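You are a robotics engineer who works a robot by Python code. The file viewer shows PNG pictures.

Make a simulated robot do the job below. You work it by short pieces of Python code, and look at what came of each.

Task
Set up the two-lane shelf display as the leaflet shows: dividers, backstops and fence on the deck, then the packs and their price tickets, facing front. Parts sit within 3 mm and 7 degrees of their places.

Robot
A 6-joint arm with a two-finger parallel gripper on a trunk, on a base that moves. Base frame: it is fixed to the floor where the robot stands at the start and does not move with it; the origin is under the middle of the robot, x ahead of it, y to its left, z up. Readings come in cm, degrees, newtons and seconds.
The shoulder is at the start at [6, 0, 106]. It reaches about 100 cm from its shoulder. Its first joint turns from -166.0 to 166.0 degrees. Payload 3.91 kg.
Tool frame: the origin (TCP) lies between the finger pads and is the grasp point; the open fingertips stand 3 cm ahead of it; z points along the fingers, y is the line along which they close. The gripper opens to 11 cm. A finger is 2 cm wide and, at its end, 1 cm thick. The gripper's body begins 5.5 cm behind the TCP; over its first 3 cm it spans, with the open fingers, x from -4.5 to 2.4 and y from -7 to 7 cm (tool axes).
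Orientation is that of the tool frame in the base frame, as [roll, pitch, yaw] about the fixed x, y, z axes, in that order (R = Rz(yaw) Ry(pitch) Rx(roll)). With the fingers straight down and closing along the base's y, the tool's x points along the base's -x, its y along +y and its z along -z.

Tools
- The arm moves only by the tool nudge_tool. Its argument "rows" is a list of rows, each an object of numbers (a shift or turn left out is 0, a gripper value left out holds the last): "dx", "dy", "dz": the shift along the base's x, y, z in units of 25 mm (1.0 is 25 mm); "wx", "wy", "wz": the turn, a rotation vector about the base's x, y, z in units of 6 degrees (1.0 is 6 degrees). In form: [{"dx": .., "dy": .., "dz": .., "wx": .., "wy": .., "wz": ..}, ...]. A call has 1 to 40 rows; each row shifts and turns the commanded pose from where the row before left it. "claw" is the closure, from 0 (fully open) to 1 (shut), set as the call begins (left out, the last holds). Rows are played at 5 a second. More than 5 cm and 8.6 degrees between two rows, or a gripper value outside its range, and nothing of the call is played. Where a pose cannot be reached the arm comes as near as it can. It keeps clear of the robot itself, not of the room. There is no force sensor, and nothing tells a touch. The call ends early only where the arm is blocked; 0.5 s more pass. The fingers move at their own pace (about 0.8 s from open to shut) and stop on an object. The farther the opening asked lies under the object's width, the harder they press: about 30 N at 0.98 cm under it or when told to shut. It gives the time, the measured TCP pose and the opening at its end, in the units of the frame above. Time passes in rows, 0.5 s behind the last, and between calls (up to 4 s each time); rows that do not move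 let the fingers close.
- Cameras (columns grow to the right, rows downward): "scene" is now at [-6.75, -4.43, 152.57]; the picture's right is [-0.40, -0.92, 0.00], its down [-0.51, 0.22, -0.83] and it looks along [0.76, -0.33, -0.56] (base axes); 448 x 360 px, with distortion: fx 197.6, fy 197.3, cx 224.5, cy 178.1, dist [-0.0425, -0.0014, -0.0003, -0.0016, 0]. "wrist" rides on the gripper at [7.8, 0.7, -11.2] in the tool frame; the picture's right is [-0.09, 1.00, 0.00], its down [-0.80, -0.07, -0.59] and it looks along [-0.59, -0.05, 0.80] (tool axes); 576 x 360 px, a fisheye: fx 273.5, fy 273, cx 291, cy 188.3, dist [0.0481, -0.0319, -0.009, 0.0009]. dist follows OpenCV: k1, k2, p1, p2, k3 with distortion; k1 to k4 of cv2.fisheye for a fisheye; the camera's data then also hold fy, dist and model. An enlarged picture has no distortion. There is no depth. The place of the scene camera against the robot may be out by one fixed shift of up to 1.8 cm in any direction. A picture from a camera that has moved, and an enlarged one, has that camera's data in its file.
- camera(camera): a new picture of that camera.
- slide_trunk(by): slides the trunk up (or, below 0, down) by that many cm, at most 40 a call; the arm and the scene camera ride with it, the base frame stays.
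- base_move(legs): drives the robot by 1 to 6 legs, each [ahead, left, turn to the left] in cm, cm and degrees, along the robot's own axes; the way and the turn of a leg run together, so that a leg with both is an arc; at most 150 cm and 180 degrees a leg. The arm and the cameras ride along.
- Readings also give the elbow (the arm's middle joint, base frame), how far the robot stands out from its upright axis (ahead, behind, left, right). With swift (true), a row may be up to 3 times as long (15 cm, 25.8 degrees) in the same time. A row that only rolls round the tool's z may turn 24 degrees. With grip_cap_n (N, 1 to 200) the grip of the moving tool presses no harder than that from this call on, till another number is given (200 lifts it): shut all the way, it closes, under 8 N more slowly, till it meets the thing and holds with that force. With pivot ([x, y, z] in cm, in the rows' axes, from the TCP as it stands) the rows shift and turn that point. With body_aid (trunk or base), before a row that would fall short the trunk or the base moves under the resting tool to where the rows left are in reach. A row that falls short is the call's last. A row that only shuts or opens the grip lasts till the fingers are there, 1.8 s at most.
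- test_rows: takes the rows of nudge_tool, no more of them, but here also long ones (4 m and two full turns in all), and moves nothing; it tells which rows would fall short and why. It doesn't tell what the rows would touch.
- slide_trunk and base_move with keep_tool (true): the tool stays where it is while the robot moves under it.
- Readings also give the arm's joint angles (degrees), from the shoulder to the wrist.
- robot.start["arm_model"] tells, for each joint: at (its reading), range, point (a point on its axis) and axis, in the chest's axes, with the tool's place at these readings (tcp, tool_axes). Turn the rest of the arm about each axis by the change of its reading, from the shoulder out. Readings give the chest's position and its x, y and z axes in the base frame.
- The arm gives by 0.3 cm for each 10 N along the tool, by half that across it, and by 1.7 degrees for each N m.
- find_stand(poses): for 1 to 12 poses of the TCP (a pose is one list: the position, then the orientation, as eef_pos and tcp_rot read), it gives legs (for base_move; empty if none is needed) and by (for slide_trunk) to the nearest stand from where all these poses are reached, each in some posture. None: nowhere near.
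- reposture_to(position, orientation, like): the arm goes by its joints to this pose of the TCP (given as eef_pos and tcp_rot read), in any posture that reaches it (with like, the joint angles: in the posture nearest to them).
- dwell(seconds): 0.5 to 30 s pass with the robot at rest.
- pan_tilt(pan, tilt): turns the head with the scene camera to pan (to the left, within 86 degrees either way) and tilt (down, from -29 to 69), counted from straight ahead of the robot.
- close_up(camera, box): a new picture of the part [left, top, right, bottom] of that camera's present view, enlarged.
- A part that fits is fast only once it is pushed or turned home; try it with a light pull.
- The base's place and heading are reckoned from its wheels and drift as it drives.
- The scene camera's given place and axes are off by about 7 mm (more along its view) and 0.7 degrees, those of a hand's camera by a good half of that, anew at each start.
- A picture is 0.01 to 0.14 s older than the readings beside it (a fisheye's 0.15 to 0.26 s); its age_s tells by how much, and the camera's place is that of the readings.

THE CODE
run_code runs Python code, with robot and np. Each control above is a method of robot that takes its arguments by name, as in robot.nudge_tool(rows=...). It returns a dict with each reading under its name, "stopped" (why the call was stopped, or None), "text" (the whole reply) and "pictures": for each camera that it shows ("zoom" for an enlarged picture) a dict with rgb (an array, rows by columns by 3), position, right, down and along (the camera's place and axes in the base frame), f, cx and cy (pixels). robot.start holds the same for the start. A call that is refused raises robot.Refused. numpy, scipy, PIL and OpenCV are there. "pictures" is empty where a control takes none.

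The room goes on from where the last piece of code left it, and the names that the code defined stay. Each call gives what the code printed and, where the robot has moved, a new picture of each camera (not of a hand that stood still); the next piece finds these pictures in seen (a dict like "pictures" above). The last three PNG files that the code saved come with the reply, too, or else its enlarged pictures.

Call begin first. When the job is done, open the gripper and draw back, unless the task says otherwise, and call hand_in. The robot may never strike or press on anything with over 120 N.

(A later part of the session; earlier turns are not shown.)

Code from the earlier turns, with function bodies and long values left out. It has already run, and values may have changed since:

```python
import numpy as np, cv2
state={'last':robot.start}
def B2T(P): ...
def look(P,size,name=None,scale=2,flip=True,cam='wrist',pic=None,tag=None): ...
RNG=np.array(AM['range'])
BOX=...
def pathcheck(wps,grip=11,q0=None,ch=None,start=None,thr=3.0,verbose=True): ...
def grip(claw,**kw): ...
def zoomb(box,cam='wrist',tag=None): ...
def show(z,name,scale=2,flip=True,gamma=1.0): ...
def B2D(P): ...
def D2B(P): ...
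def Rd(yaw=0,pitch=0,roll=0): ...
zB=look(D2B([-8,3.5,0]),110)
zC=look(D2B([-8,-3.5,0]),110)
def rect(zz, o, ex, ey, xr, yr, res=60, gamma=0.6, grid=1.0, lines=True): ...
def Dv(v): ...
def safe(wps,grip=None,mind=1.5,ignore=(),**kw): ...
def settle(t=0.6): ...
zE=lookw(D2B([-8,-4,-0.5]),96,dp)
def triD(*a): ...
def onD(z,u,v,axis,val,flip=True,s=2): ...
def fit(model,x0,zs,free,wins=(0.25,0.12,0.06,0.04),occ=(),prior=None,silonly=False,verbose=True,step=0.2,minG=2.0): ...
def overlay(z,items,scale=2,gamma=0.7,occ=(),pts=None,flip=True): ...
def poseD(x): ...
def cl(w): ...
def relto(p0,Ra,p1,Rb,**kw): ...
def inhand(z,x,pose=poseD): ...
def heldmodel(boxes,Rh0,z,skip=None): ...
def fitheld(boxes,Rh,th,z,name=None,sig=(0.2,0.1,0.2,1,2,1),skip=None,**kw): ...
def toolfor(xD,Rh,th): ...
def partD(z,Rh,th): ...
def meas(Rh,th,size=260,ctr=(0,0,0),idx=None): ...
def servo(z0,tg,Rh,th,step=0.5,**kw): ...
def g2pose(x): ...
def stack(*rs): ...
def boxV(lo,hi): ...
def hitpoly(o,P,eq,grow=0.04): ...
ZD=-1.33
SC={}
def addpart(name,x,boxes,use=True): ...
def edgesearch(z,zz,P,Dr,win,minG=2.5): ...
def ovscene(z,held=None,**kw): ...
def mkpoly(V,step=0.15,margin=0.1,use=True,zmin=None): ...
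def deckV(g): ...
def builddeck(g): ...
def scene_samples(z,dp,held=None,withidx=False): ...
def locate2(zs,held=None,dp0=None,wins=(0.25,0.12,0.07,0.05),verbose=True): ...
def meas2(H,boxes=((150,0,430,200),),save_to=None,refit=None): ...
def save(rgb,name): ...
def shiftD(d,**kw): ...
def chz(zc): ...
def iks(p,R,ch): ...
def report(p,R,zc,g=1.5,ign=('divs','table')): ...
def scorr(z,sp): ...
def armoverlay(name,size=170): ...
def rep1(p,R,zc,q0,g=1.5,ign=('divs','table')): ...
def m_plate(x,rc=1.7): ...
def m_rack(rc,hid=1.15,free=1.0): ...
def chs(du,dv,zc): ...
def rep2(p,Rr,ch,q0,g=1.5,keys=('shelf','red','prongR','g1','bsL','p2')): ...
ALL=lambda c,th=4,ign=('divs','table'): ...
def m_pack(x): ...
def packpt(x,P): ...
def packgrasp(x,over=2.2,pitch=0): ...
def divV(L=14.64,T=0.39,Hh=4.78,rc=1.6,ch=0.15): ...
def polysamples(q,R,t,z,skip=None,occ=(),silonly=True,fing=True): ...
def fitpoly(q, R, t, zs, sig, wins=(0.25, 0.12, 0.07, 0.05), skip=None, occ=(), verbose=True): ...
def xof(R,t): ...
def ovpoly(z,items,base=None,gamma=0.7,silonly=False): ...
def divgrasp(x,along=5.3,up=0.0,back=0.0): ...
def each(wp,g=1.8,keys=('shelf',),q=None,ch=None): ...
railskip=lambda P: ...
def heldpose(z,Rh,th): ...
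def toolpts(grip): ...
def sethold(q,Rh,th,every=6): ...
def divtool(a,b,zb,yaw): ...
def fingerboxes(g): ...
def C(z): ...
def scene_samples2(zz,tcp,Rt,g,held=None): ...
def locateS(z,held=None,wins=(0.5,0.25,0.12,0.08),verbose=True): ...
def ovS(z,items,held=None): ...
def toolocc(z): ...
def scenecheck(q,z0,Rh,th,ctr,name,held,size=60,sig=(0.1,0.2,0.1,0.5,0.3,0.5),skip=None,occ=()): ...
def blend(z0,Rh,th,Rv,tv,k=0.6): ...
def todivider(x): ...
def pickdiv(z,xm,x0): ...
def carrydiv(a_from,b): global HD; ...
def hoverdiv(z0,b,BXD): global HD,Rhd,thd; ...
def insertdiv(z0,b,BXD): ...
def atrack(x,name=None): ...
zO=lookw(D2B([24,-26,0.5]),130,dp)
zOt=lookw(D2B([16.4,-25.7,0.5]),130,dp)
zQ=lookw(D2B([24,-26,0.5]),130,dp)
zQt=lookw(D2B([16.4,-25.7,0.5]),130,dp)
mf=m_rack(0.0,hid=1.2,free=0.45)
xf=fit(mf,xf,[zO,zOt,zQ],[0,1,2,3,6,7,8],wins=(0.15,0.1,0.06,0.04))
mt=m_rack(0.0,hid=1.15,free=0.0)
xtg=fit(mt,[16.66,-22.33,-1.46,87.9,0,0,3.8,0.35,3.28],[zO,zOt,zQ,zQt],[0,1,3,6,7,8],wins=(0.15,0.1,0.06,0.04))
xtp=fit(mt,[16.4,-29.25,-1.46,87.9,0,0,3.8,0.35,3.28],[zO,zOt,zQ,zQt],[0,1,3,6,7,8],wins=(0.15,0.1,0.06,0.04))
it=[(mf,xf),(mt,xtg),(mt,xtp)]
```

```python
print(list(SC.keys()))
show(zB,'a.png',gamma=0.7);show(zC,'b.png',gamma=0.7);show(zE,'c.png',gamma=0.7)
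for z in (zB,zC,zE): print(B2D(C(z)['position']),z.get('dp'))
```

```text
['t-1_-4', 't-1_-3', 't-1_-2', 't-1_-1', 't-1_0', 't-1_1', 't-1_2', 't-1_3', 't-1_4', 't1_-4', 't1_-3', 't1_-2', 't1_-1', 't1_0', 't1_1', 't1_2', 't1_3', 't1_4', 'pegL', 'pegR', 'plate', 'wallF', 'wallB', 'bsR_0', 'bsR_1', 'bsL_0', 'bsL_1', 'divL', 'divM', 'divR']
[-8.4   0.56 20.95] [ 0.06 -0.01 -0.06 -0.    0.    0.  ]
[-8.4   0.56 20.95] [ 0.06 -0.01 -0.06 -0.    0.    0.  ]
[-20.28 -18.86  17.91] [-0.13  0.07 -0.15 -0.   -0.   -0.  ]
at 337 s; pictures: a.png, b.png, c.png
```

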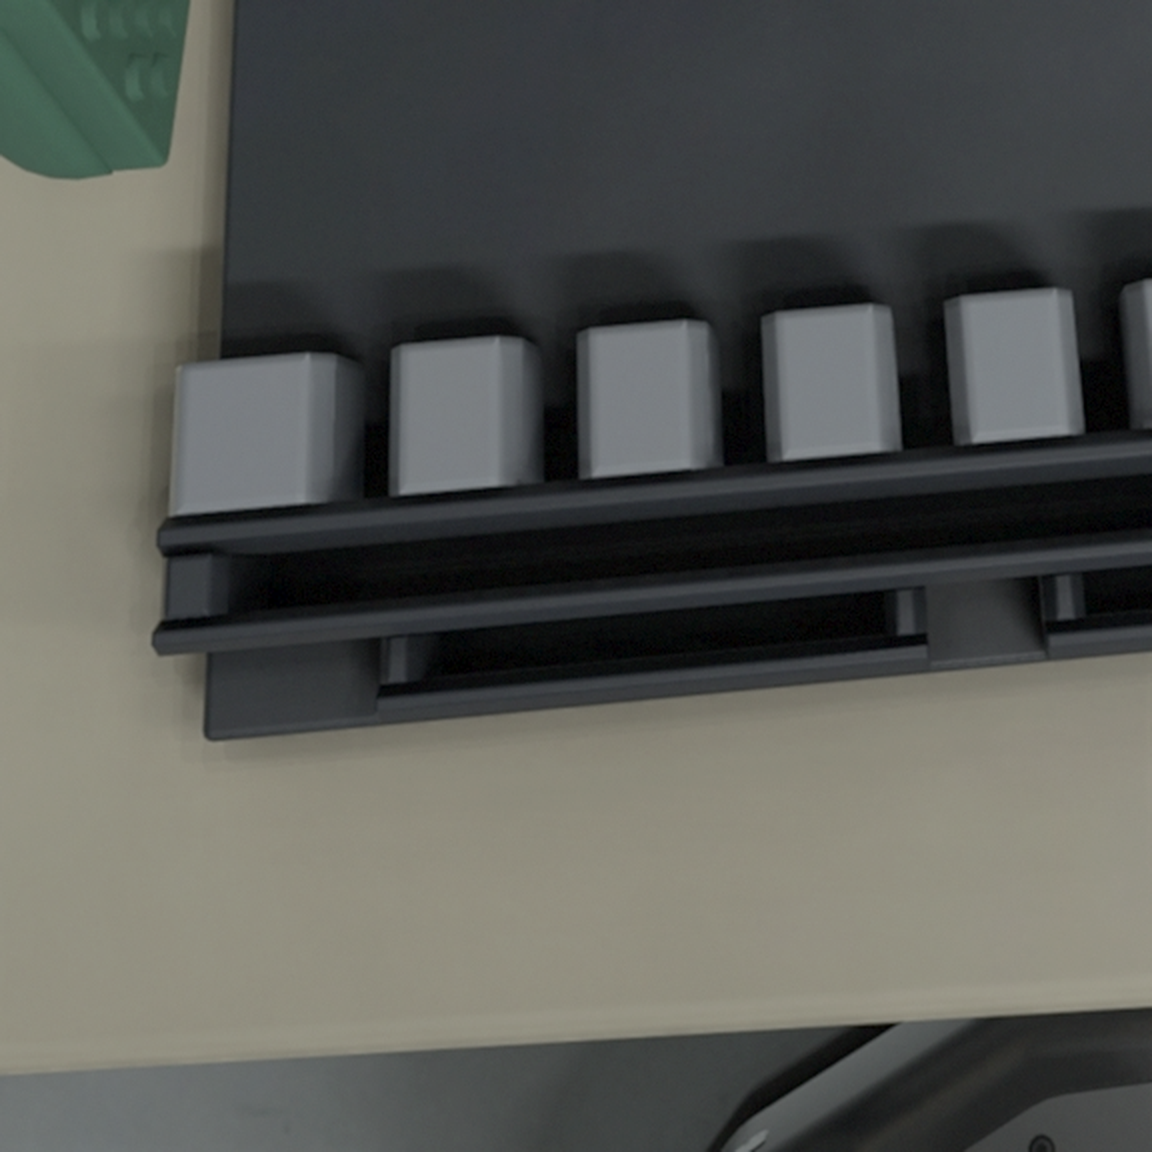

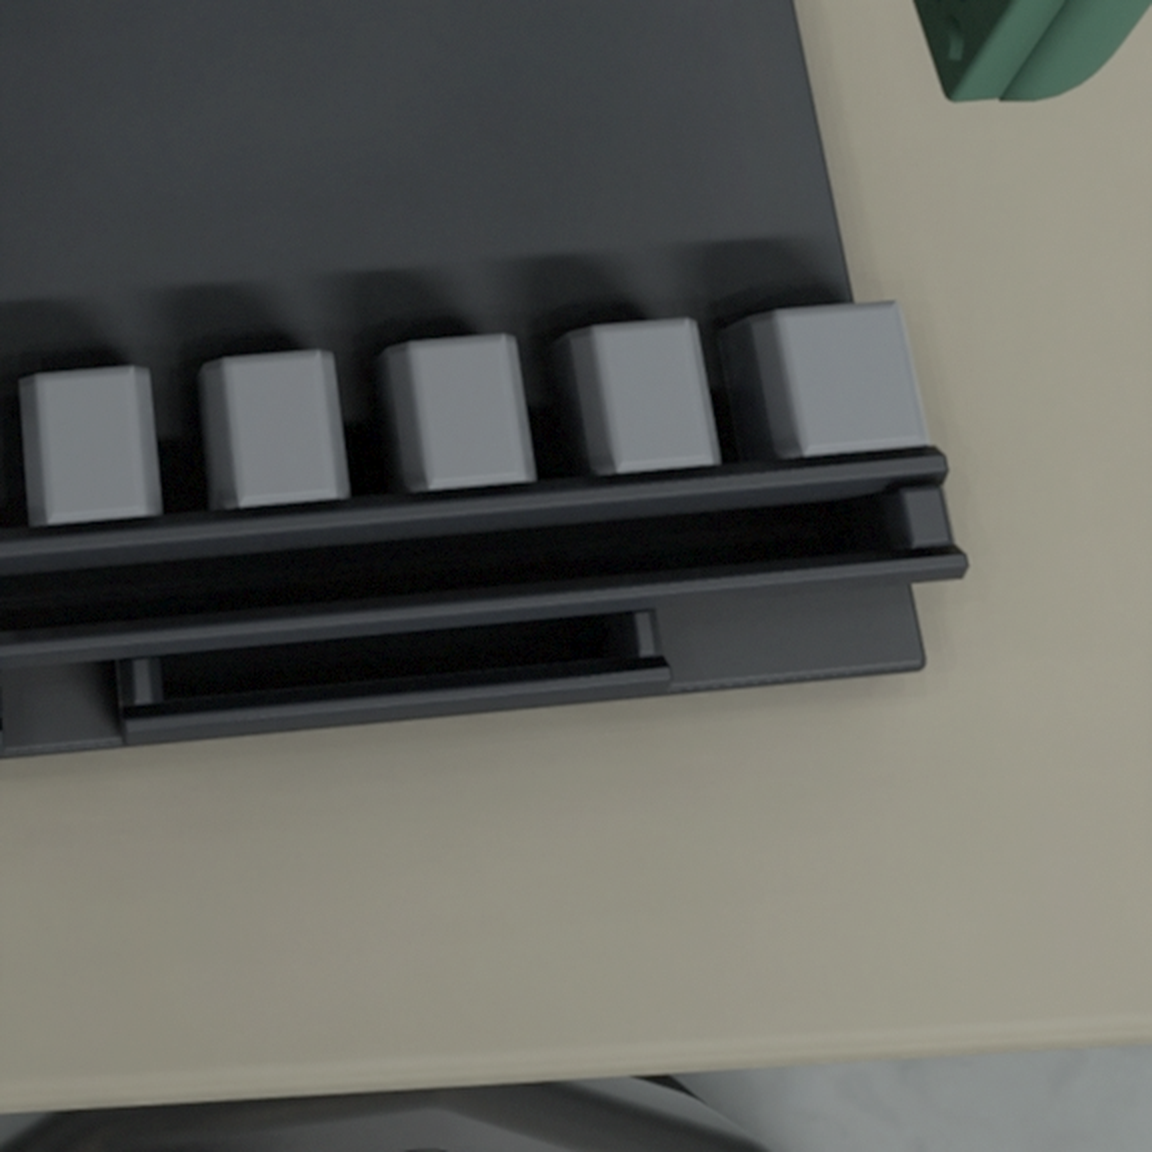

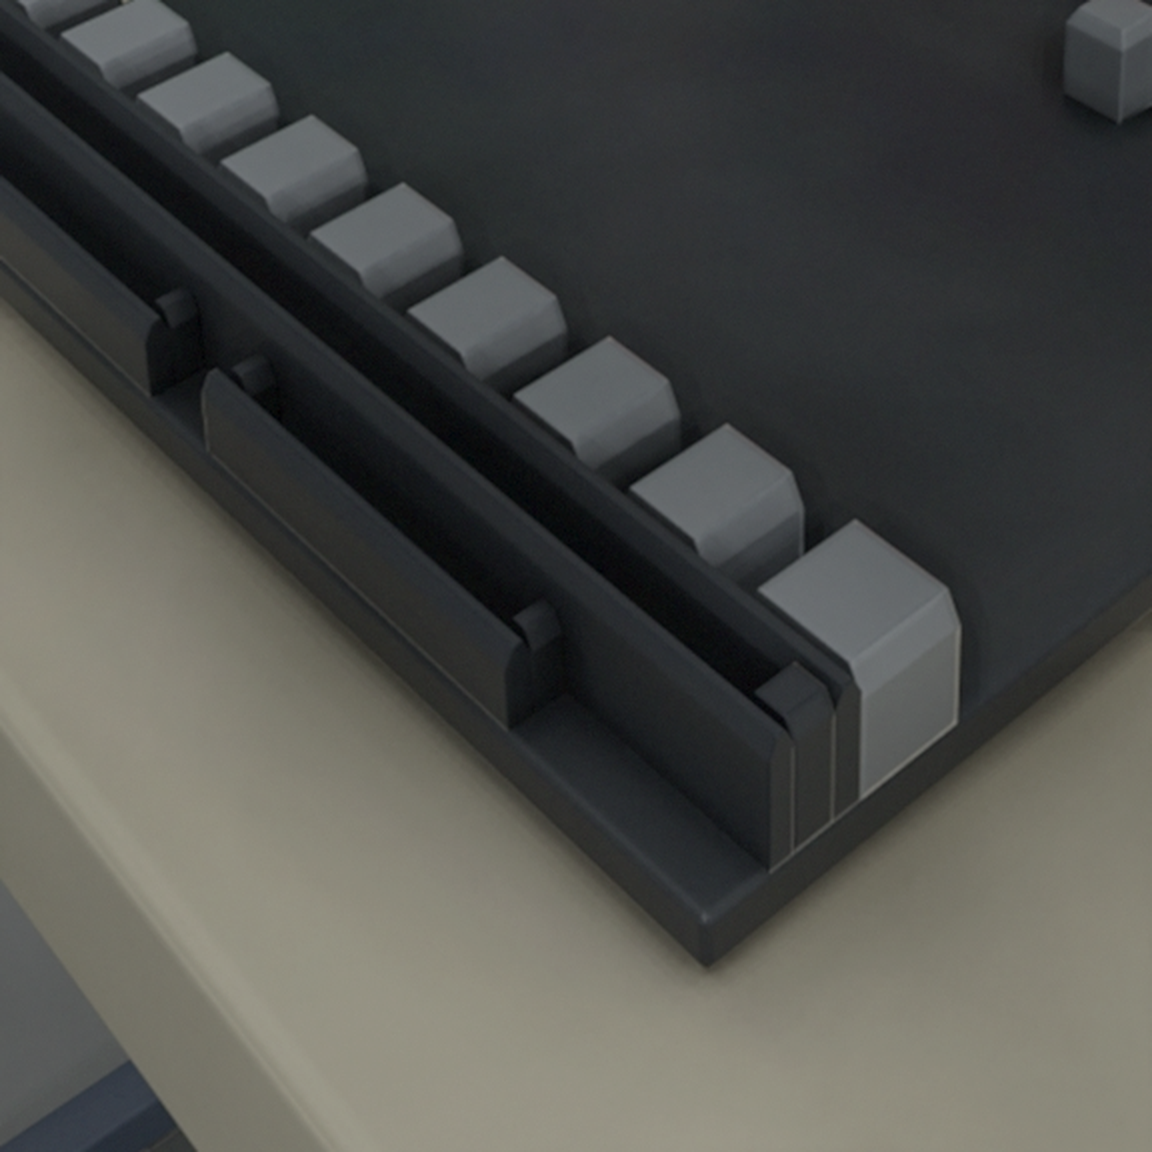

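```python
ea,eb,ez=Dv([1,0,0]),Dv([0,1,0]),np.array([0,0,1.])
o=D2B([0,0,0])
im1=rect(C(zE),D2B([0,-7.22,0]),ea,ez,(-9.6,-5.8),(-2.2,0.6),res=200,gamma=0.45,grid=0.2)
im2=rect(C(zE),D2B([0,-4.72,0]),ea,ez,(-9.6,-7.6),(-2.2,0.6),res=200,gamma=0.45,grid=0.2)
save(np.hstack([im1,im2]),'a.png')
imL=rect(C(zB),D2B([0,0,-0.5]),-eb,ea,(-7.6,0.4),(-9.6,-7.0),res=200,gamma=0.45,grid=0.2)
imR=rect(C(zC),D2B([0,0,-0.5]),-eb,ea,(-0.4,7.6),(-9.6,-7.0),res=200,gamma=0.45,grid=0.2)
save(np.vstack([imL,imR]),'b.png')
imL=rect(C(zB),D2B([0,0,0.05]),-eb,ea,(-7.6,-4.4),(-8.8,-7.0),res=200,gamma=0.45,grid=0.2)
imR=rect(C(zC),D2B([0,0,0.05]),-eb,ea,(4.4,7.6),(-8.8,-7.0),res=200,gamma=0.45,grid=0.2)
save(np.hstack([imL,imR]),'c.png')
print(SC['wallF']['V'],SC['wallB']['V'],SC['plate']['V'])
```

```text
[[-8.45 -7.17 -1.33]
 [-8.45  7.17 -1.33]
 [-7.4  -7.17 -1.33]
 [-7.4   7.17 -1.33]
 [-8.45 -7.17  0.06]
 [-8.45  7.17  0.06]
 [-7.4  -7.17  0.06]
 [-7.4   7.17  0.06]] [[ 7.4  -7.17 -1.33]
 [ 7.4   7.17 -1.33]
 [ 7.65 -7.17 -1.33]
 [ 7.65  7.17 -1.33]
 [ 7.4  -7.17  0.  ]
 [ 7.4   7.17  0.  ]
 [ 7.65 -7.17  0.  ]
 [ 7.65  7.17  0.  ]] [[-9.13 -7.11 -1.94]
 [-9.13  7.11 -1.94]
 [ 7.65 -7.11 -1.94]
 [ 7.65  7.11 -1.94]
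 [-9.13 -7.11 -1.33]
 [-9.13  7.11 -1.33]
 [ 7.65 -7.11 -1.33]
 [ 7.65  7.11 -1.33]]
at 337 s; pictures: a.png, b.png, c.png
```

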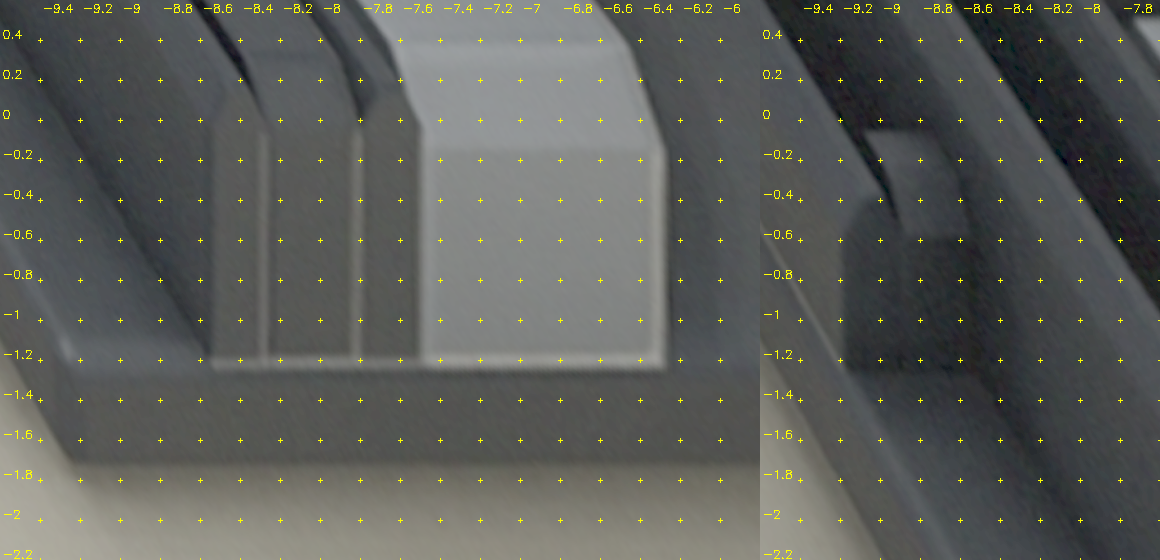

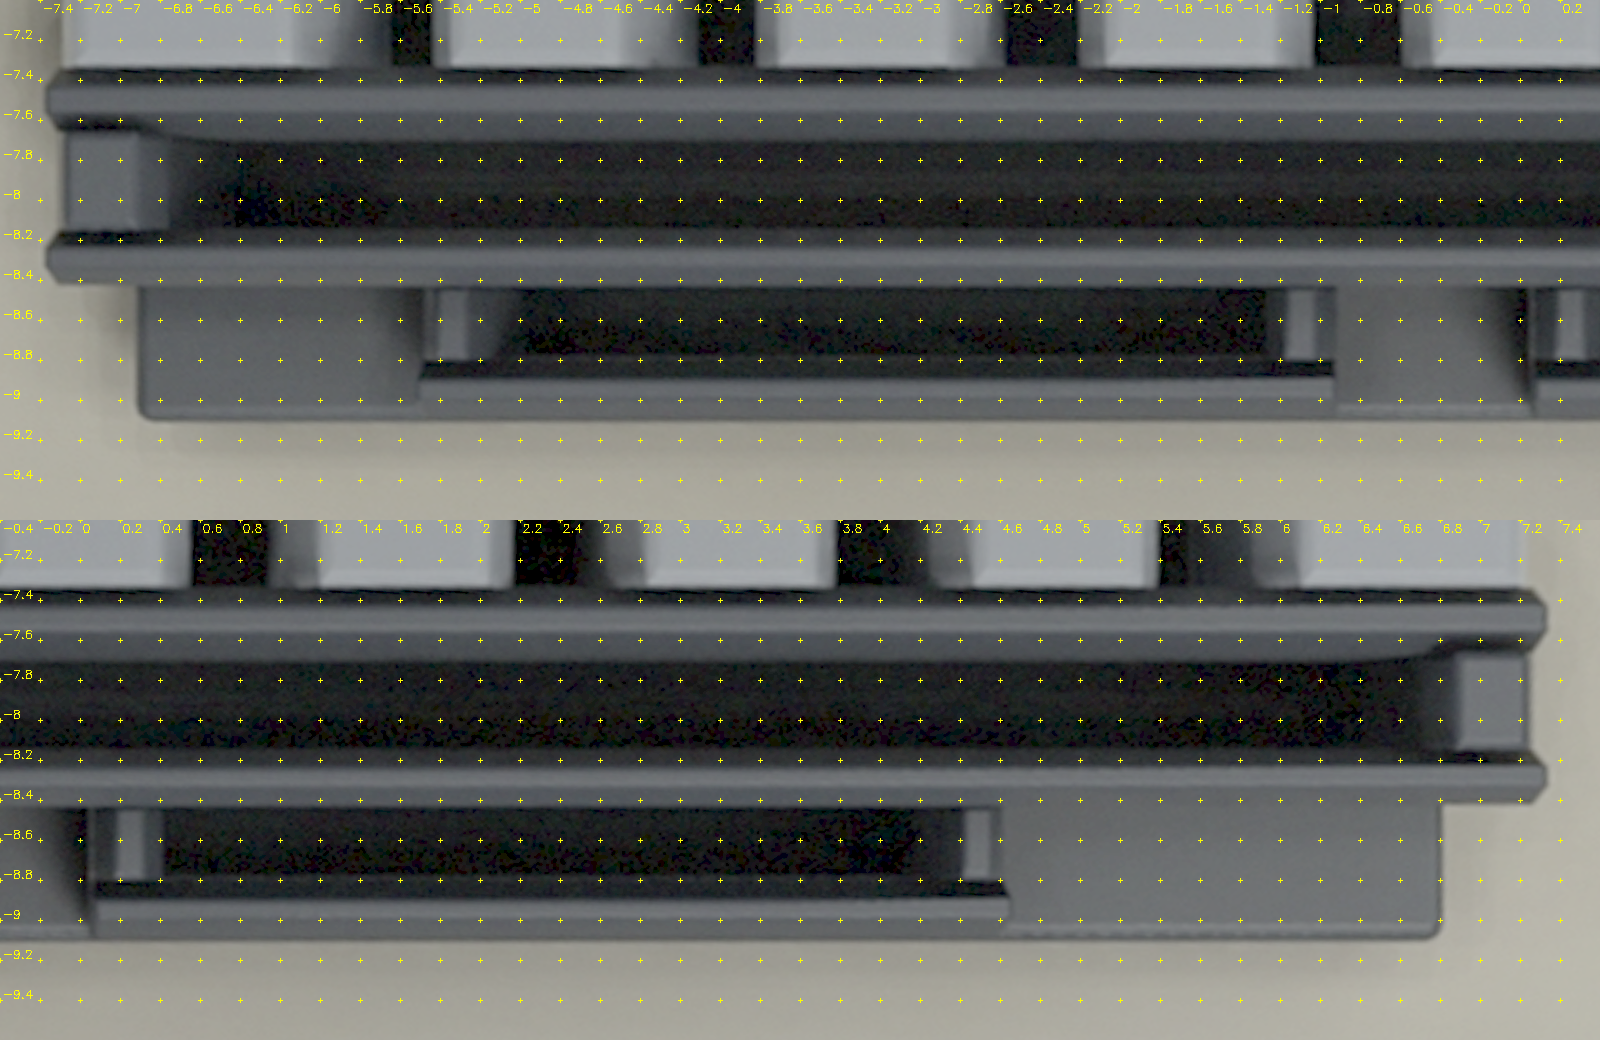

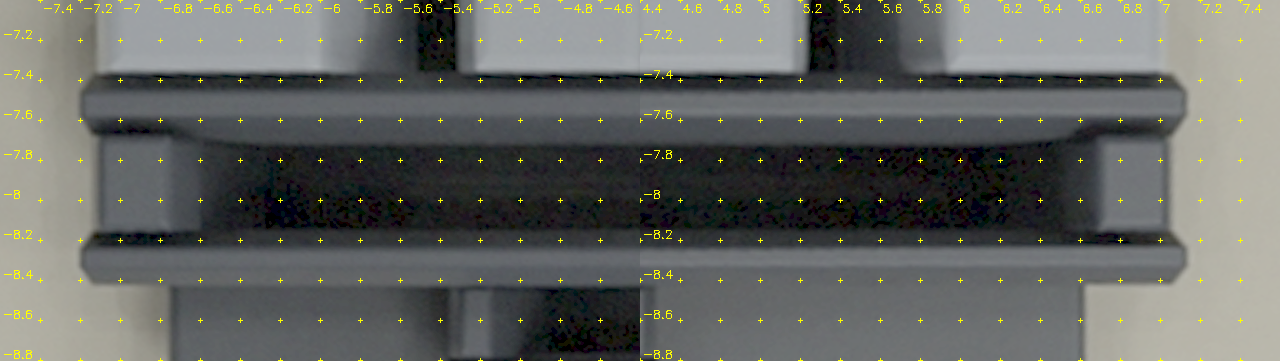

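```python
FL,FT,FH=13.12,0.40,3.84
FEN=mkpoly(boxV([-FL/2,-FT/2,0],[FL/2,FT/2,FH]),step=0.2);FENB=[([-FL/2,-FT/2,0],[FL/2,FT/2,FH])]
def fengrasp(x,along=-3.0,up=0.0,phi=40):
    R,t=poseD(x);GR=Rd(x[3],-phi);pad=t+R@[along,0,FH-0.6+up];return pad-2.2*GR[:,2],GR
print(state['last']['chest position'],RNG)
```

```text
[22.97, 5.79, 108.77] [[-164.  164.]
 [ -84.  118.]
 [   0.    0.]
 [   2.  152.]
 [-164.  164.]
 [-115.  115.]
 [-172.  172.]]
at 337 s; pictures: none, as the robot has not moved
```

```python
xF=np.array([-7.925,0,ZD,90,0,0])
for nm,(p,R) in dict(pick=fengrasp(xf),pickup=fengrasp(xf,up=4.8),pre=fengrasp(np.r_[8,xf[1:]],up=4.8),place=fengrasp(xF),hover=fengrasp(xF,up=6)).items():
    print(nm,B2D(p))
    for zc in (90,96,102,109): report(p,R,zc,g=2.5,ign=('table','deck'))
```

```text
pick [ 24.42 -27.7    3.5 ]
     z 90 [ 53  60   0  39 -41  80 -87] {'fence': (-0.7, 'T[-1.0, 1.2, 1.5]')}
     z 90 [ 61  58   0  30 141 -84  79] {'shelf': (1.5, 'L4'), 'fence': (-0.7, 'T[-1.0, 1.2, 1.5]')}
     z 96 [ 53  63   0  44 -42  75 -82] {'fence': (-0.7, 'T[-1.0, 1.2, 1.5]')}
     z 96 [ 61  61   0  34 140 -79  84] {'shelf': (0.7, 'L4'), 'fence': (-0.7, 'T[-1.0, 1.2, 1.5]')}
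     z 102 [ 53  66   0  47 -43  70 -78] {'fence': (-0.7, 'T[-1.0, 1.2, 1.5]')}
     z 102 [ 61  64   0  37 139 -74  88] {'shelf': (-0.2, 'L4'), 'fence': (-0.7, 'T[-1.0, 1.2, 1.5]')}
     z 109 [ 53  71   0  48 -45  65 -73] {'fence': (-0.7, 'T[-1.0, 1.2, 1.5]')}
     z 109 [ 61  70   0  38 138 -69  92] {'shelf': (-1.3, 'L4'), 'fence': (-0.7, 'T[-1.0, 1.2, 1.5]')}
pickup [ 24.42 -27.7    8.3 ]
     z 90 [ 53  59   0  34 -40  85 -91] {'shelf': (-0.9, 'L5'), 'fence': (2.3, 'T[-1.0, 1.2, 3.0]')}
     z 90 [ 61  57   0  25 141 -89  75] {'shelf': (-3.3, 'L4'), 'fence': (2.3, 'T[-1.0, 1.2, 3.0]')}
     z 96 [ 53  61   0  40 -41  79 -86] {'shelf': (-0.9, 'L5'), 'fence': (2.3, 'T[-1.0, 1.2, 3.0]')}
     z 96 [ 61  59   0  31 141 -83  80] {'shelf': (-3.4, 'L4'), 'fence': (2.3, 'T[-1.0, 1.2, 3.0]')}
     z 102 [ 53  63   0  45 -42  74 -81] {'shelf': (-0.9, 'L5'), 'fence': (2.3, 'T[-1.0, 1.2, 3.0]')}
     z 102 [ 61  61   0  35 140 -78  85] {'shelf': (-4.3, 'L4'), 'fence': (2.3, 'T[-1.0, 1.2, 3.0]')}
     z 109 [ 53  68   0  48 -44  68 -76] {'shelf': (-0.9, 'L5'), 'fence': (2.3, 'T[-1.0, 1.2, 3.0]')}
     z 109 [ 61  66   0  37 139 -72  89] {'shelf': (-5.2, 'L4'), 'fence': (2.3, 'T[-1.0, 1.2, 3.0]')}
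pre [  7.94 -27.7    8.3 ]
     z 90 [ 55  35   0  77 -43  70 -80] {}
     z 90 [ 65  34   0  65 140 -73  83] {}
     z 96 [ 55  39   0  81 -46  63 -73] {}
     z 96 [ 65  37   0  69 138 -67  89] {}
     z 102 [ 55  44   0  85 -49  58 -67] {}
     z 102 [ 65  42   0  72 135 -62  94] {'shelf': (2.8, 'L4')}
     z 109 [ 56  50   0  88 -55  52 -58] {'shelf': (2.8, 'L5')}
     z 109 [ 64  48   0  74 132 -56 101] {'shelf': (2.0, 'L4')}
place [-7.92 -1.59  3.6 ]
     z 90 [ 18  21   0 106 -35  77 -46] {'bsL': (2.3, 'T[-2.4, -6.2, -5.6]'), 'dL': (1.6, 'T[-4.4, -1.4, -5.8]'), 'dM': (0.7, 'T[-1.0, -2.6, -1.5]'), 'dR': (0.7, 'T[1.0, -1.2, 3.0]')}
     z 90 [ 33  19   0  95 141 -80 115] {'bsL': (2.3, 'T[-2.4, -6.2, -5.6]'), 'dL': (1.6, 'T[-4.4, -1.4, -5.8]'), 'dM': (0.7, 'T[-1.0, -2.6, -1.5]'), 'dR': (0.7, 'T[1.0, -1.2, 3.0]')}
     z 96 [ 18  27   0 111 -37  69 -40] {'bsL': (2.3, 'T[-2.4, -6.2, -5.6]'), 'dL': (1.6, 'T[-4.4, -1.4, -5.8]'), 'dM': (0.7, 'T[-1.0, -2.6, -1.5]'), 'dR': (0.7, 'T[1.0, -1.2, 3.0]')}
     z 96 [ 33  25   0  99 139 -72 122] {'bsL': (2.3, 'T[-2.4, -6.2, -5.6]'), 'dL': (1.6, 'T[-4.4, -1.4, -5.8]'), 'dM': (0.7, 'T[-1.0, -2.6, -1.5]'), 'dR': (0.7, 'T[1.0, -1.2, 3.0]')}
     z 102 [ 19  35   0 114 -41  61 -32] {'bsL': (2.3, 'T[-2.4, -6.2, -5.6]'), 'dL': (1.6, 'T[-4.4, -1.4, -5.8]'), 'dM': (0.7, 'T[-1.0, -2.6, -1.5]'), 'dR': (0.7, 'T[1.0, -1.2, 3.0]')}
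     z 102 [ 33  33   0 101 137 -65 129] {'bsL': (2.3, 'T[-2.4, -6.2, -5.6]'), 'dL': (1.6, 'T[-4.4, -1.4, -5.8]'), 'dM': (0.7, 'T[-1.0, -2.6, -1.5]'), 'dR': (0.7, 'T[1.0, -1.2, 3.0]')}
     z 109 [ 19  44   0 115 -47  52 -23] {'bsL': (2.3, 'T[-2.4, -6.2, -5.6]'), 'dL': (1.6, 'T[-4.4, -1.4, -5.8]'), 'dM': (0.7, 'T[-1.0, -2.6, -1.5]'), 'dR': (0.7, 'T[1.0, -1.2, 3.0]')}
     z 109 [ 32  42   0 101 133 -58 138] {'bsL': (2.3, 'T[-2.4, -6.2, -5.6]'), 'dL': (1.6, 'T[-4.4, -1.4, -5.8]'), 'dM': (0.7, 'T[-1.0, -2.6, -1.5]'), 'dR': (0.7, 'T[1.0, -1.2, 3.0]')}
hover [-7.92 -1.59  9.6 ]
     z 90 [ 18  16   0 101 -34  86 -52] {}
     z 90 [ 33  14   0  90 141 -87 109] {}
     z 96 [ 18  21   0 106 -35  77 -46] {}
     z 96 [ 33  19   0  95 141 -80 115] {}
     z 102 [ 18  27   0 111 -37  69 -40] {}
     z 102 [ 33  25   0  99 139 -72 122] {}
     z 109 [ 19  36   0 114 -41  59 -31] {}
     z 109 [ 33  34   0 101 136 -64 130] {}
at 337 s; pictures: none, as the robot has not moved
```

```python
p,R=fengrasp(np.r_[2,xf[1:]],up=6)
wp=[(D2B([2,-20,14]),Rd(20,0)),(D2B([2,-24,12]),Rd(60,-25)),(p,R)]
r=safe(wp,mind=1.0)
r=robot.slide_trunk(by=97-state['last']['chest position'][2],keep_tool=True);state['last']=r;print(r['chest position'],r['joint angles'])
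r=grip(cl(3.0));print(r['grip_width'])
wp=[fengrasp(np.r_[10,xf[1:]],up=2.6),fengrasp(xf,up=2.6)]
pathcheck(wp,grip=3.0)
```

```text
q end [ 57.45  43.38   0.    99.08 -58.55  48.2  -53.83] {}
t 339.4 pos [47.65, -40.12, 103.92] rot [179.8, -0.3, 153.6] grip 10.96 J [60.3, 34.9, 0.0, 85.2, 0.0, 60.1, -33.8] stopped None
t 341.2 pos [44.97, -42.85, 102.04] rot [180.0, -25.0, -166.5] grip 10.96 J [56.0, 41.6, 0.0, 85.7, -26.1, 64.3, -55.5] stopped None
t 342.7 pos [42.16, -45.25, 99.67] rot [179.9, -39.9, -138.8] grip 10.96 J [57.5, 43.1, 0.0, 99.2, -58.1, 48.2, -54.1] stopped None
[22.86, 5.61, 97.38] [56.4, 32.3, 0.0, 92.7, -47.5, 59.4, -70.6]
2.99
q end [ 52.61  61.88   0.    43.5  -41.48  75.81 -82.81] {'shelf': (1.3, 'L5'), 'fence': (0.1, 'T[-1.0, -1.5, 3.0]'), 'tickets': (0.7, 'T[-1.0, -2.5, 3.0]')}
at 347 s; pictures: scene, wrist
```

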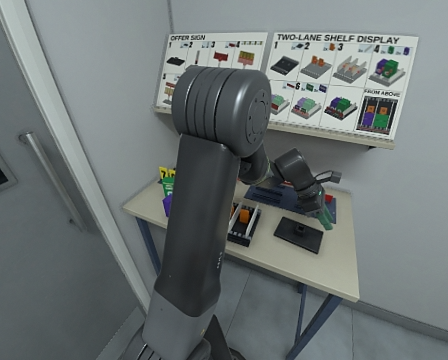

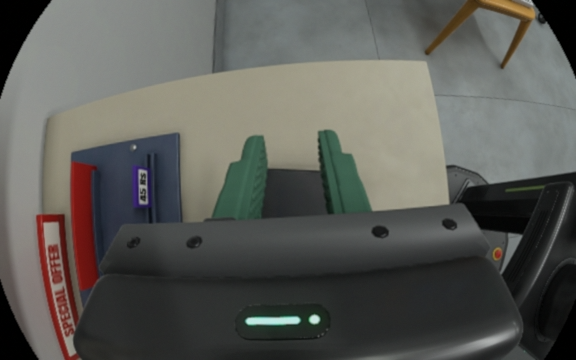

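```python
zl=zoomb([262,30,412,150],cam='scene');show(zl,'a.png',scale=3)
BOX['fence']=([82.9,-3.8,88],[84.4,9.8,92.5])
P=B2T(np.array([poseD(xf)[1]+poseD(xf)[0]@v for v in FEN['V']])) if False else np.array([B2T(poseD(xf)[1]+poseD(xf)[0]@v) for v in FEN['V']]);print(P.min(0),P.max(0))
BOX['fence']=(P.min(0).tolist(),P.max(0).tolist())
r=safe([fengrasp(np.r_[10,xf[1:]],up=2.6),fengrasp(np.r_[20.5,xf[1:]],up=2.6)],mind=0.5,step=2.5)
zs=look(D2B([15,-15,18]),120,'b.png',cam='scene')
```

```text
[84.15 -3.39 88.6 ] [84.7   9.74 92.44]
q end [ 53.06  56.05   0.    55.39 -42.74  71.03 -78.9 ] {'shelf': (1.3, 'L5'), 'fence': (1.5, 'T[-1.0, -2.5, 3.0]'), 'tickets': (0.7, 'T[-1.0, -2.5, 3.0]')}
t 348.1 pos [47.79, -51.39, 96.15] rot [179.9, -39.9, -138.4] grip 2.99 J [54.8, 43.7, 0.0, 79.6, -46.6, 61.4, -71.2] stopped None
t 350.2 pos [54.91, -58.81, 96.1] rot [179.9, -39.9, -138.4] grip 2.99 J [53.3, 55.8, 0.0, 55.7, -42.7, 70.7, -79.2] stopped None
at 350 s; pictures: scene, wrist, a.png, b.png
```

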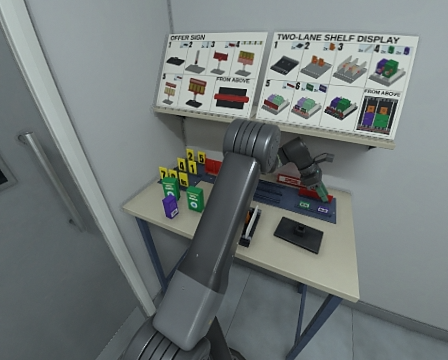

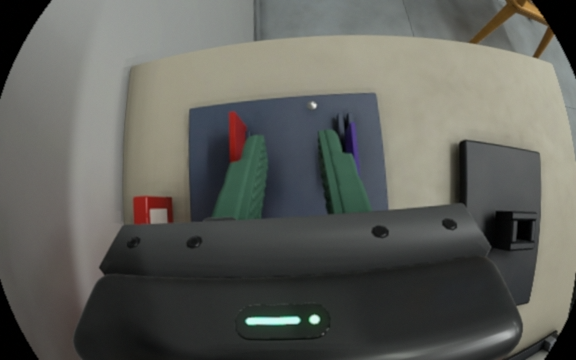

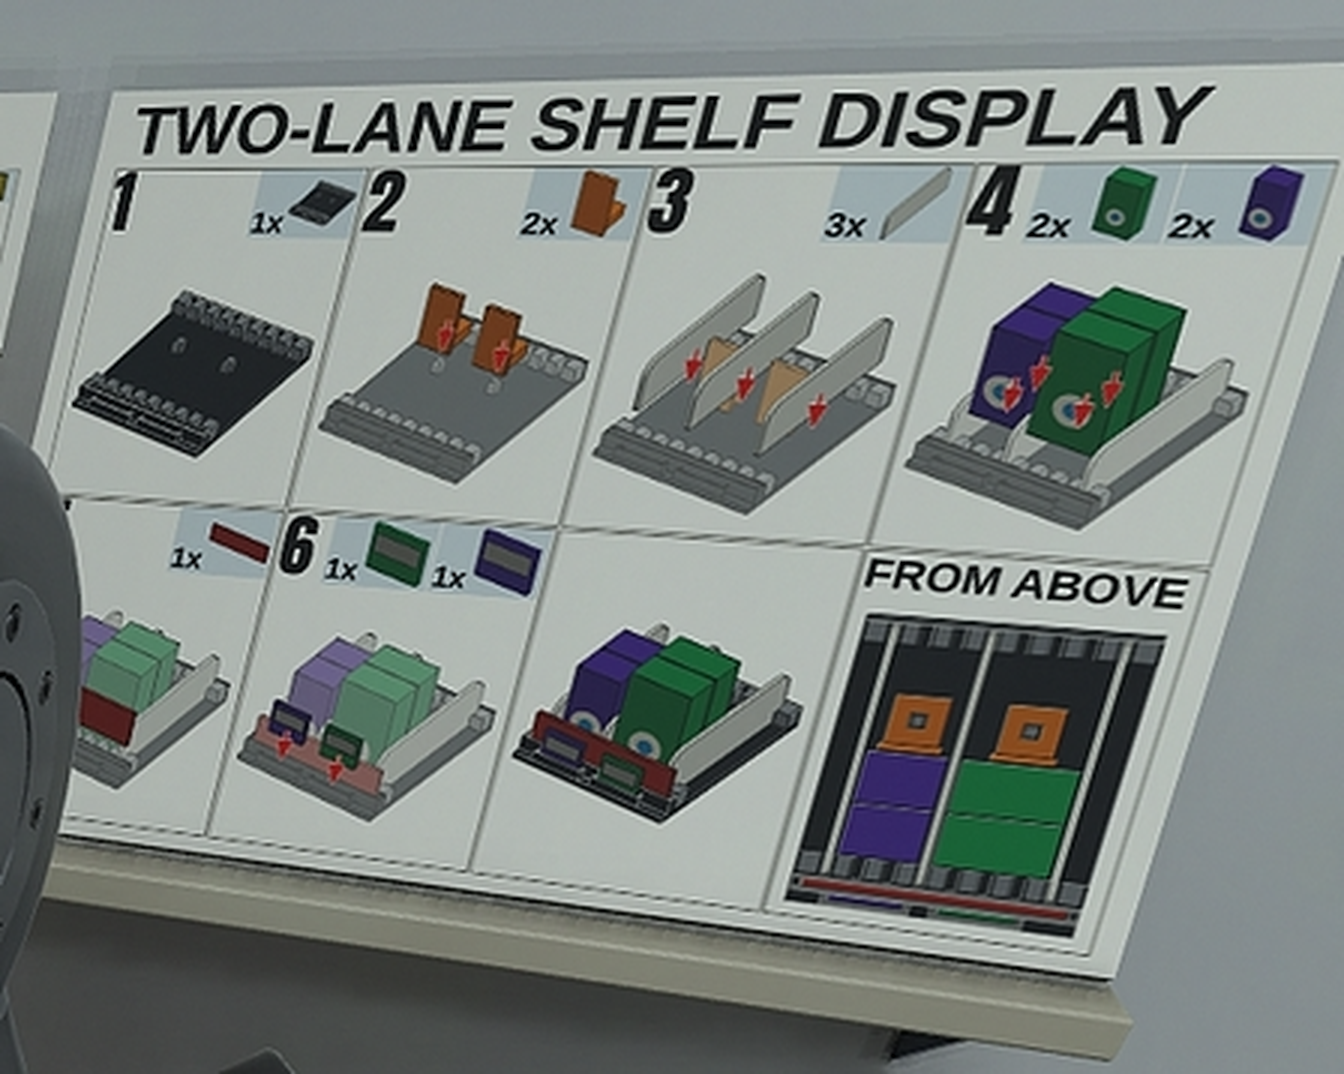

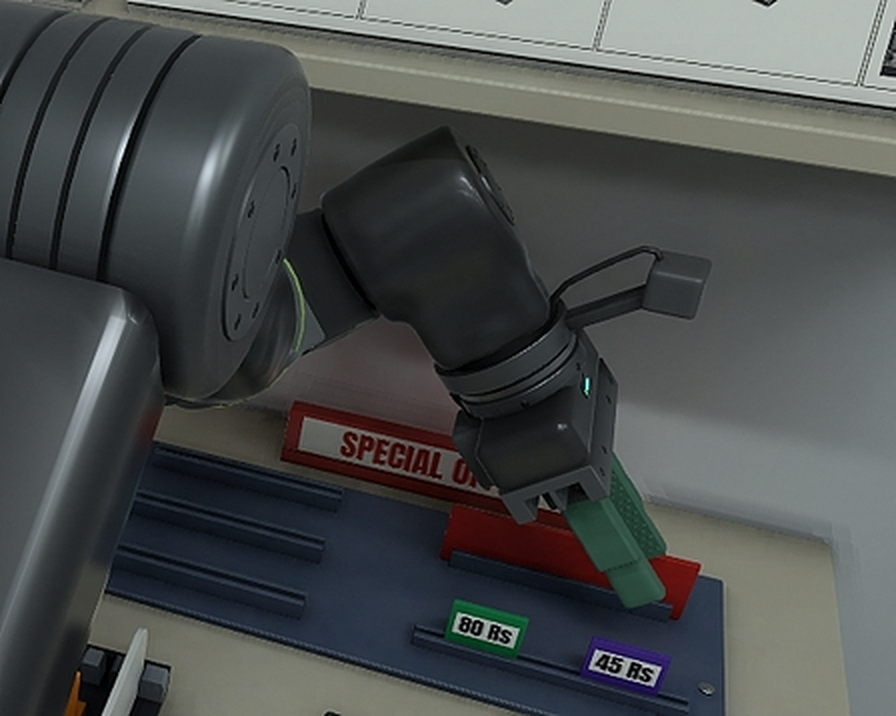

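```python
r=safe([fengrasp(xf,up=2.6)],mind=0.4,step=1.5);settle()
def ftrack(x,name=None,box=(240,80,350,190)):
    z=zoomb(box);z['dp']=np.zeros(6)
    Rv,tv=fitpoly(FEN,*poseD(x),[z],[0.2,0.2,0.1,0.1,0.05,0.1],skip=lambda P:P[:,2]<1.3,wins=(0.3,0.15,0.08,0.05));print(xof(Rv,tv))
    zz=C(z);Rh,th=zz['R'].T@Rv,zz['R'].T@(tv-zz['tcp']);print('pad point in tool',Rh@[-3,0,FH-0.6]+th,'normal',np.round(Rh[:,1],4))
    if name: save(ovpoly(z,[(FEN,Rv,tv)]),name)
    return z,xof(Rv,tv),Rh,th
z,xm,Rh,th=ftrack(xf,'a.png')
zs=look(D2B([20,-20,12]),110,'b.png',cam='scene')
```

```text
q end [ 52.65  61.94   0.    43.32 -41.47  75.84 -82.88] {'shelf': (1.3, 'L5'), 'fence': (0.8, 'T[-1.0, -2.5, 3.0]')}
t 351.3 pos [57.69, -61.56, 96.01] rot [-179.8, -40.2, -138.8] grip 2.99 J [52.7, 61.4, 0.0, 44.3, -41.6, 75.2, -82.4] stopped None
fitpoly n 43 med mm 0.007 corr [-0.15 -0.11  0.02  0.01  0.   -0.01] sd [0.04 0.01 0.1  0.1  0.05 0.08]
[ 24.59 -26.27  -1.41  87.82   0.     0.01]
pad point in tool [-1.54 -0.02  4.41] normal [ 0.  1. -0.]
at 352 s; pictures: scene, wrist, a.png, b.png
```

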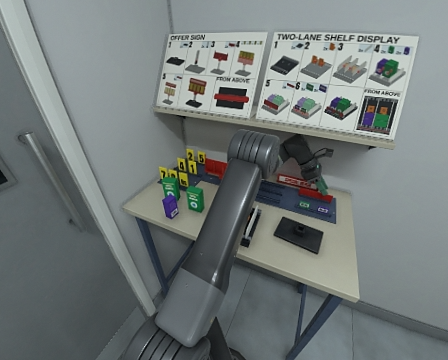

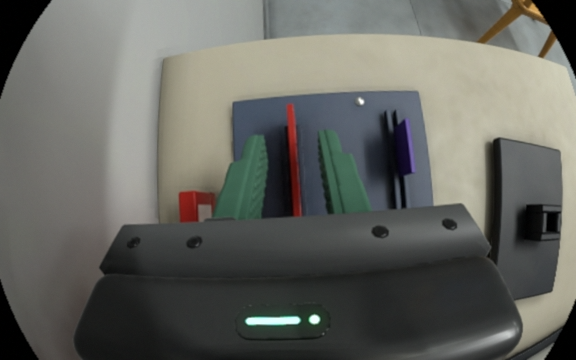

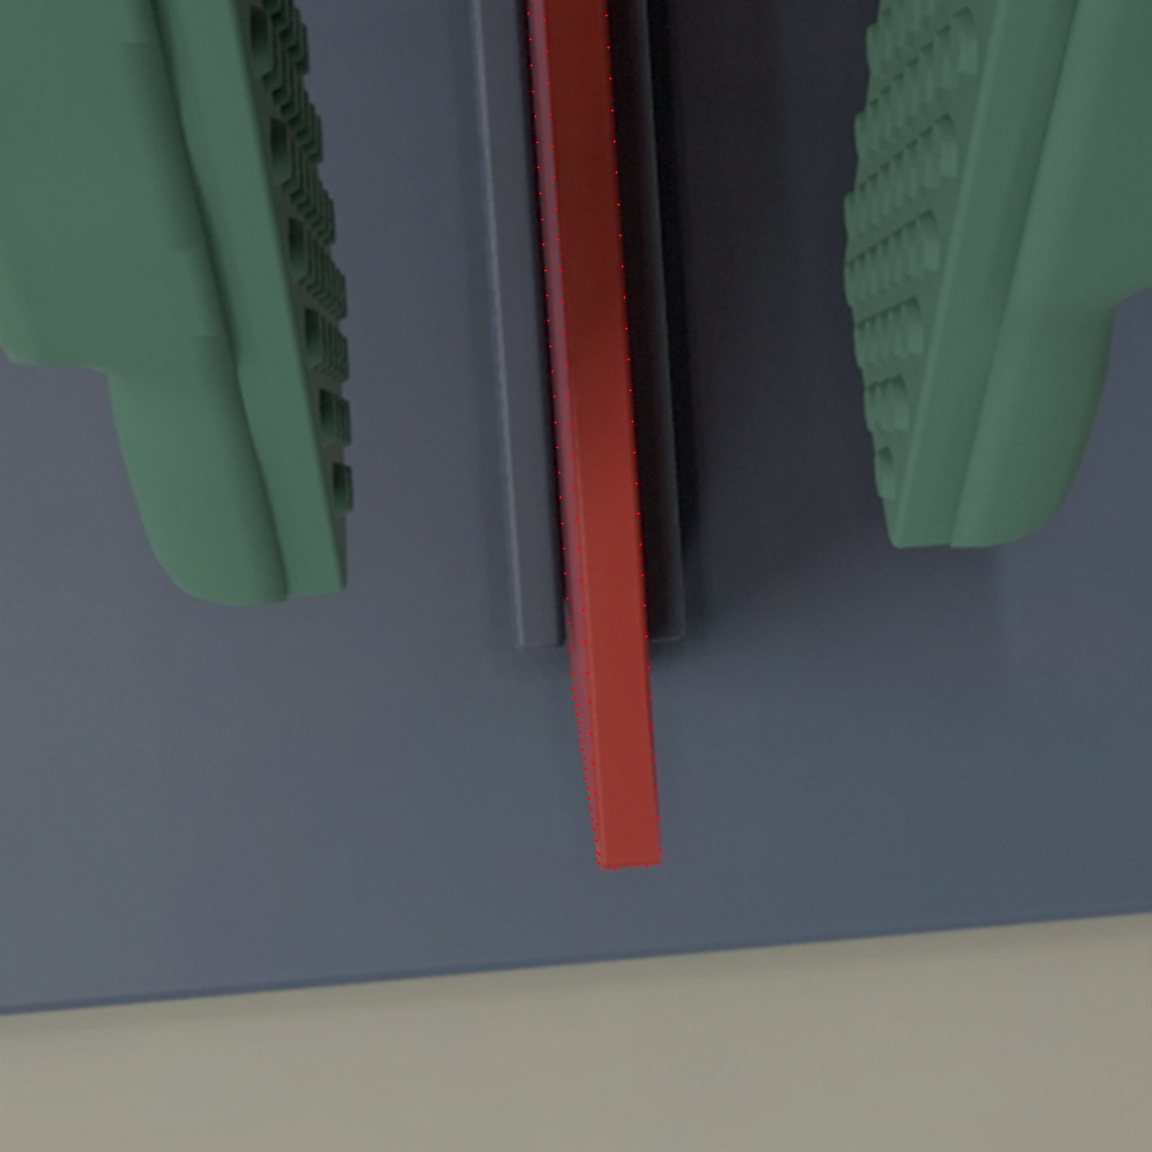

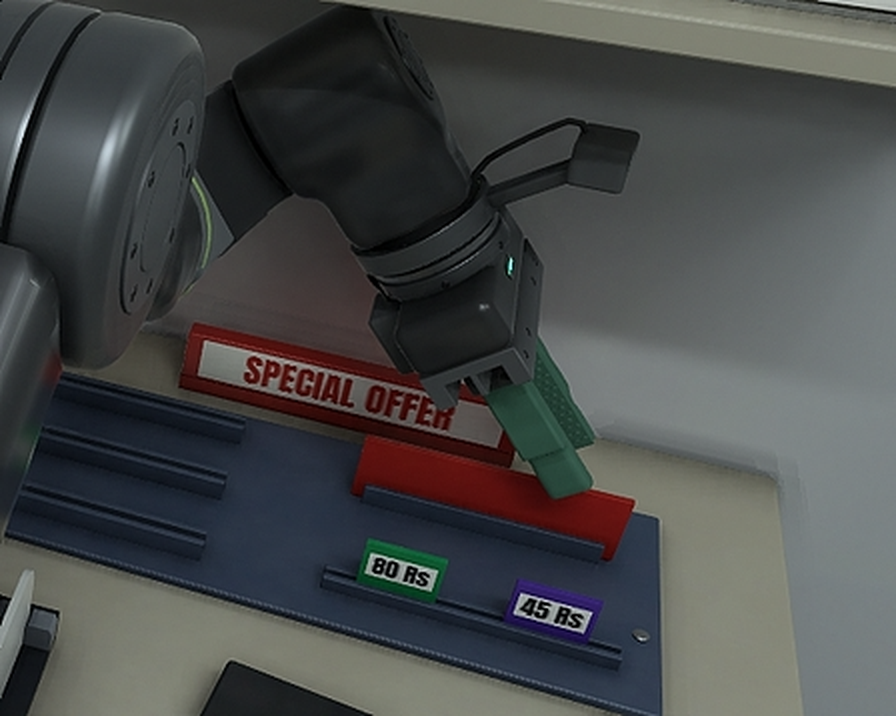

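```python
p1,R1=fengrasp(xm,up=0.5);relto(C(z)['tcp'],C(z)['R'],p1,R1,step=0.7);settle()
z,xm,Rh,th=ftrack(xf)
p1,R1=fengrasp(xm,up=-0.1);relto(C(z)['tcp'],C(z)['R'],p1,R1,step=0.3);settle()
z,xm,Rh,th=ftrack(xf,'a.png')
zs=look(D2B([24,-26,3]),50,'b.png',cam='scene')
```

```text
move D [ 0.04 -0.25 -2.18] turn D [ 0.14  0.26 -0.04]
fitpoly n 42 med mm 0.018 corr [-0.1   0.08  0.02  0.01 -0.   -0.04] sd [0.05 0.01 0.1  0.1  0.05 0.08]
[ 24.4  -26.22  -1.41  87.79  -0.     0.01]
pad point in tool [-0.27 -0.01  2.5 ] normal [ 0.  1. -0.]
  move D [ 0.02  0.01 -0.5 ] turn D [0.11 0.29 0.03]
fitpoly n 42 med mm 0.027 corr [-0.23  0.04  0.03  0.01 -0.   -0.02] sd [0.05 0.01 0.1  0.1  0.05 0.08]
[ 24.44 -26.35  -1.4   87.8   -0.     0.01]
pad point in tool [0.04 0.03 2.15] normal [-0.01  1.    0.01]
at 355 s; pictures: scene, wrist, a.png, b.png
```

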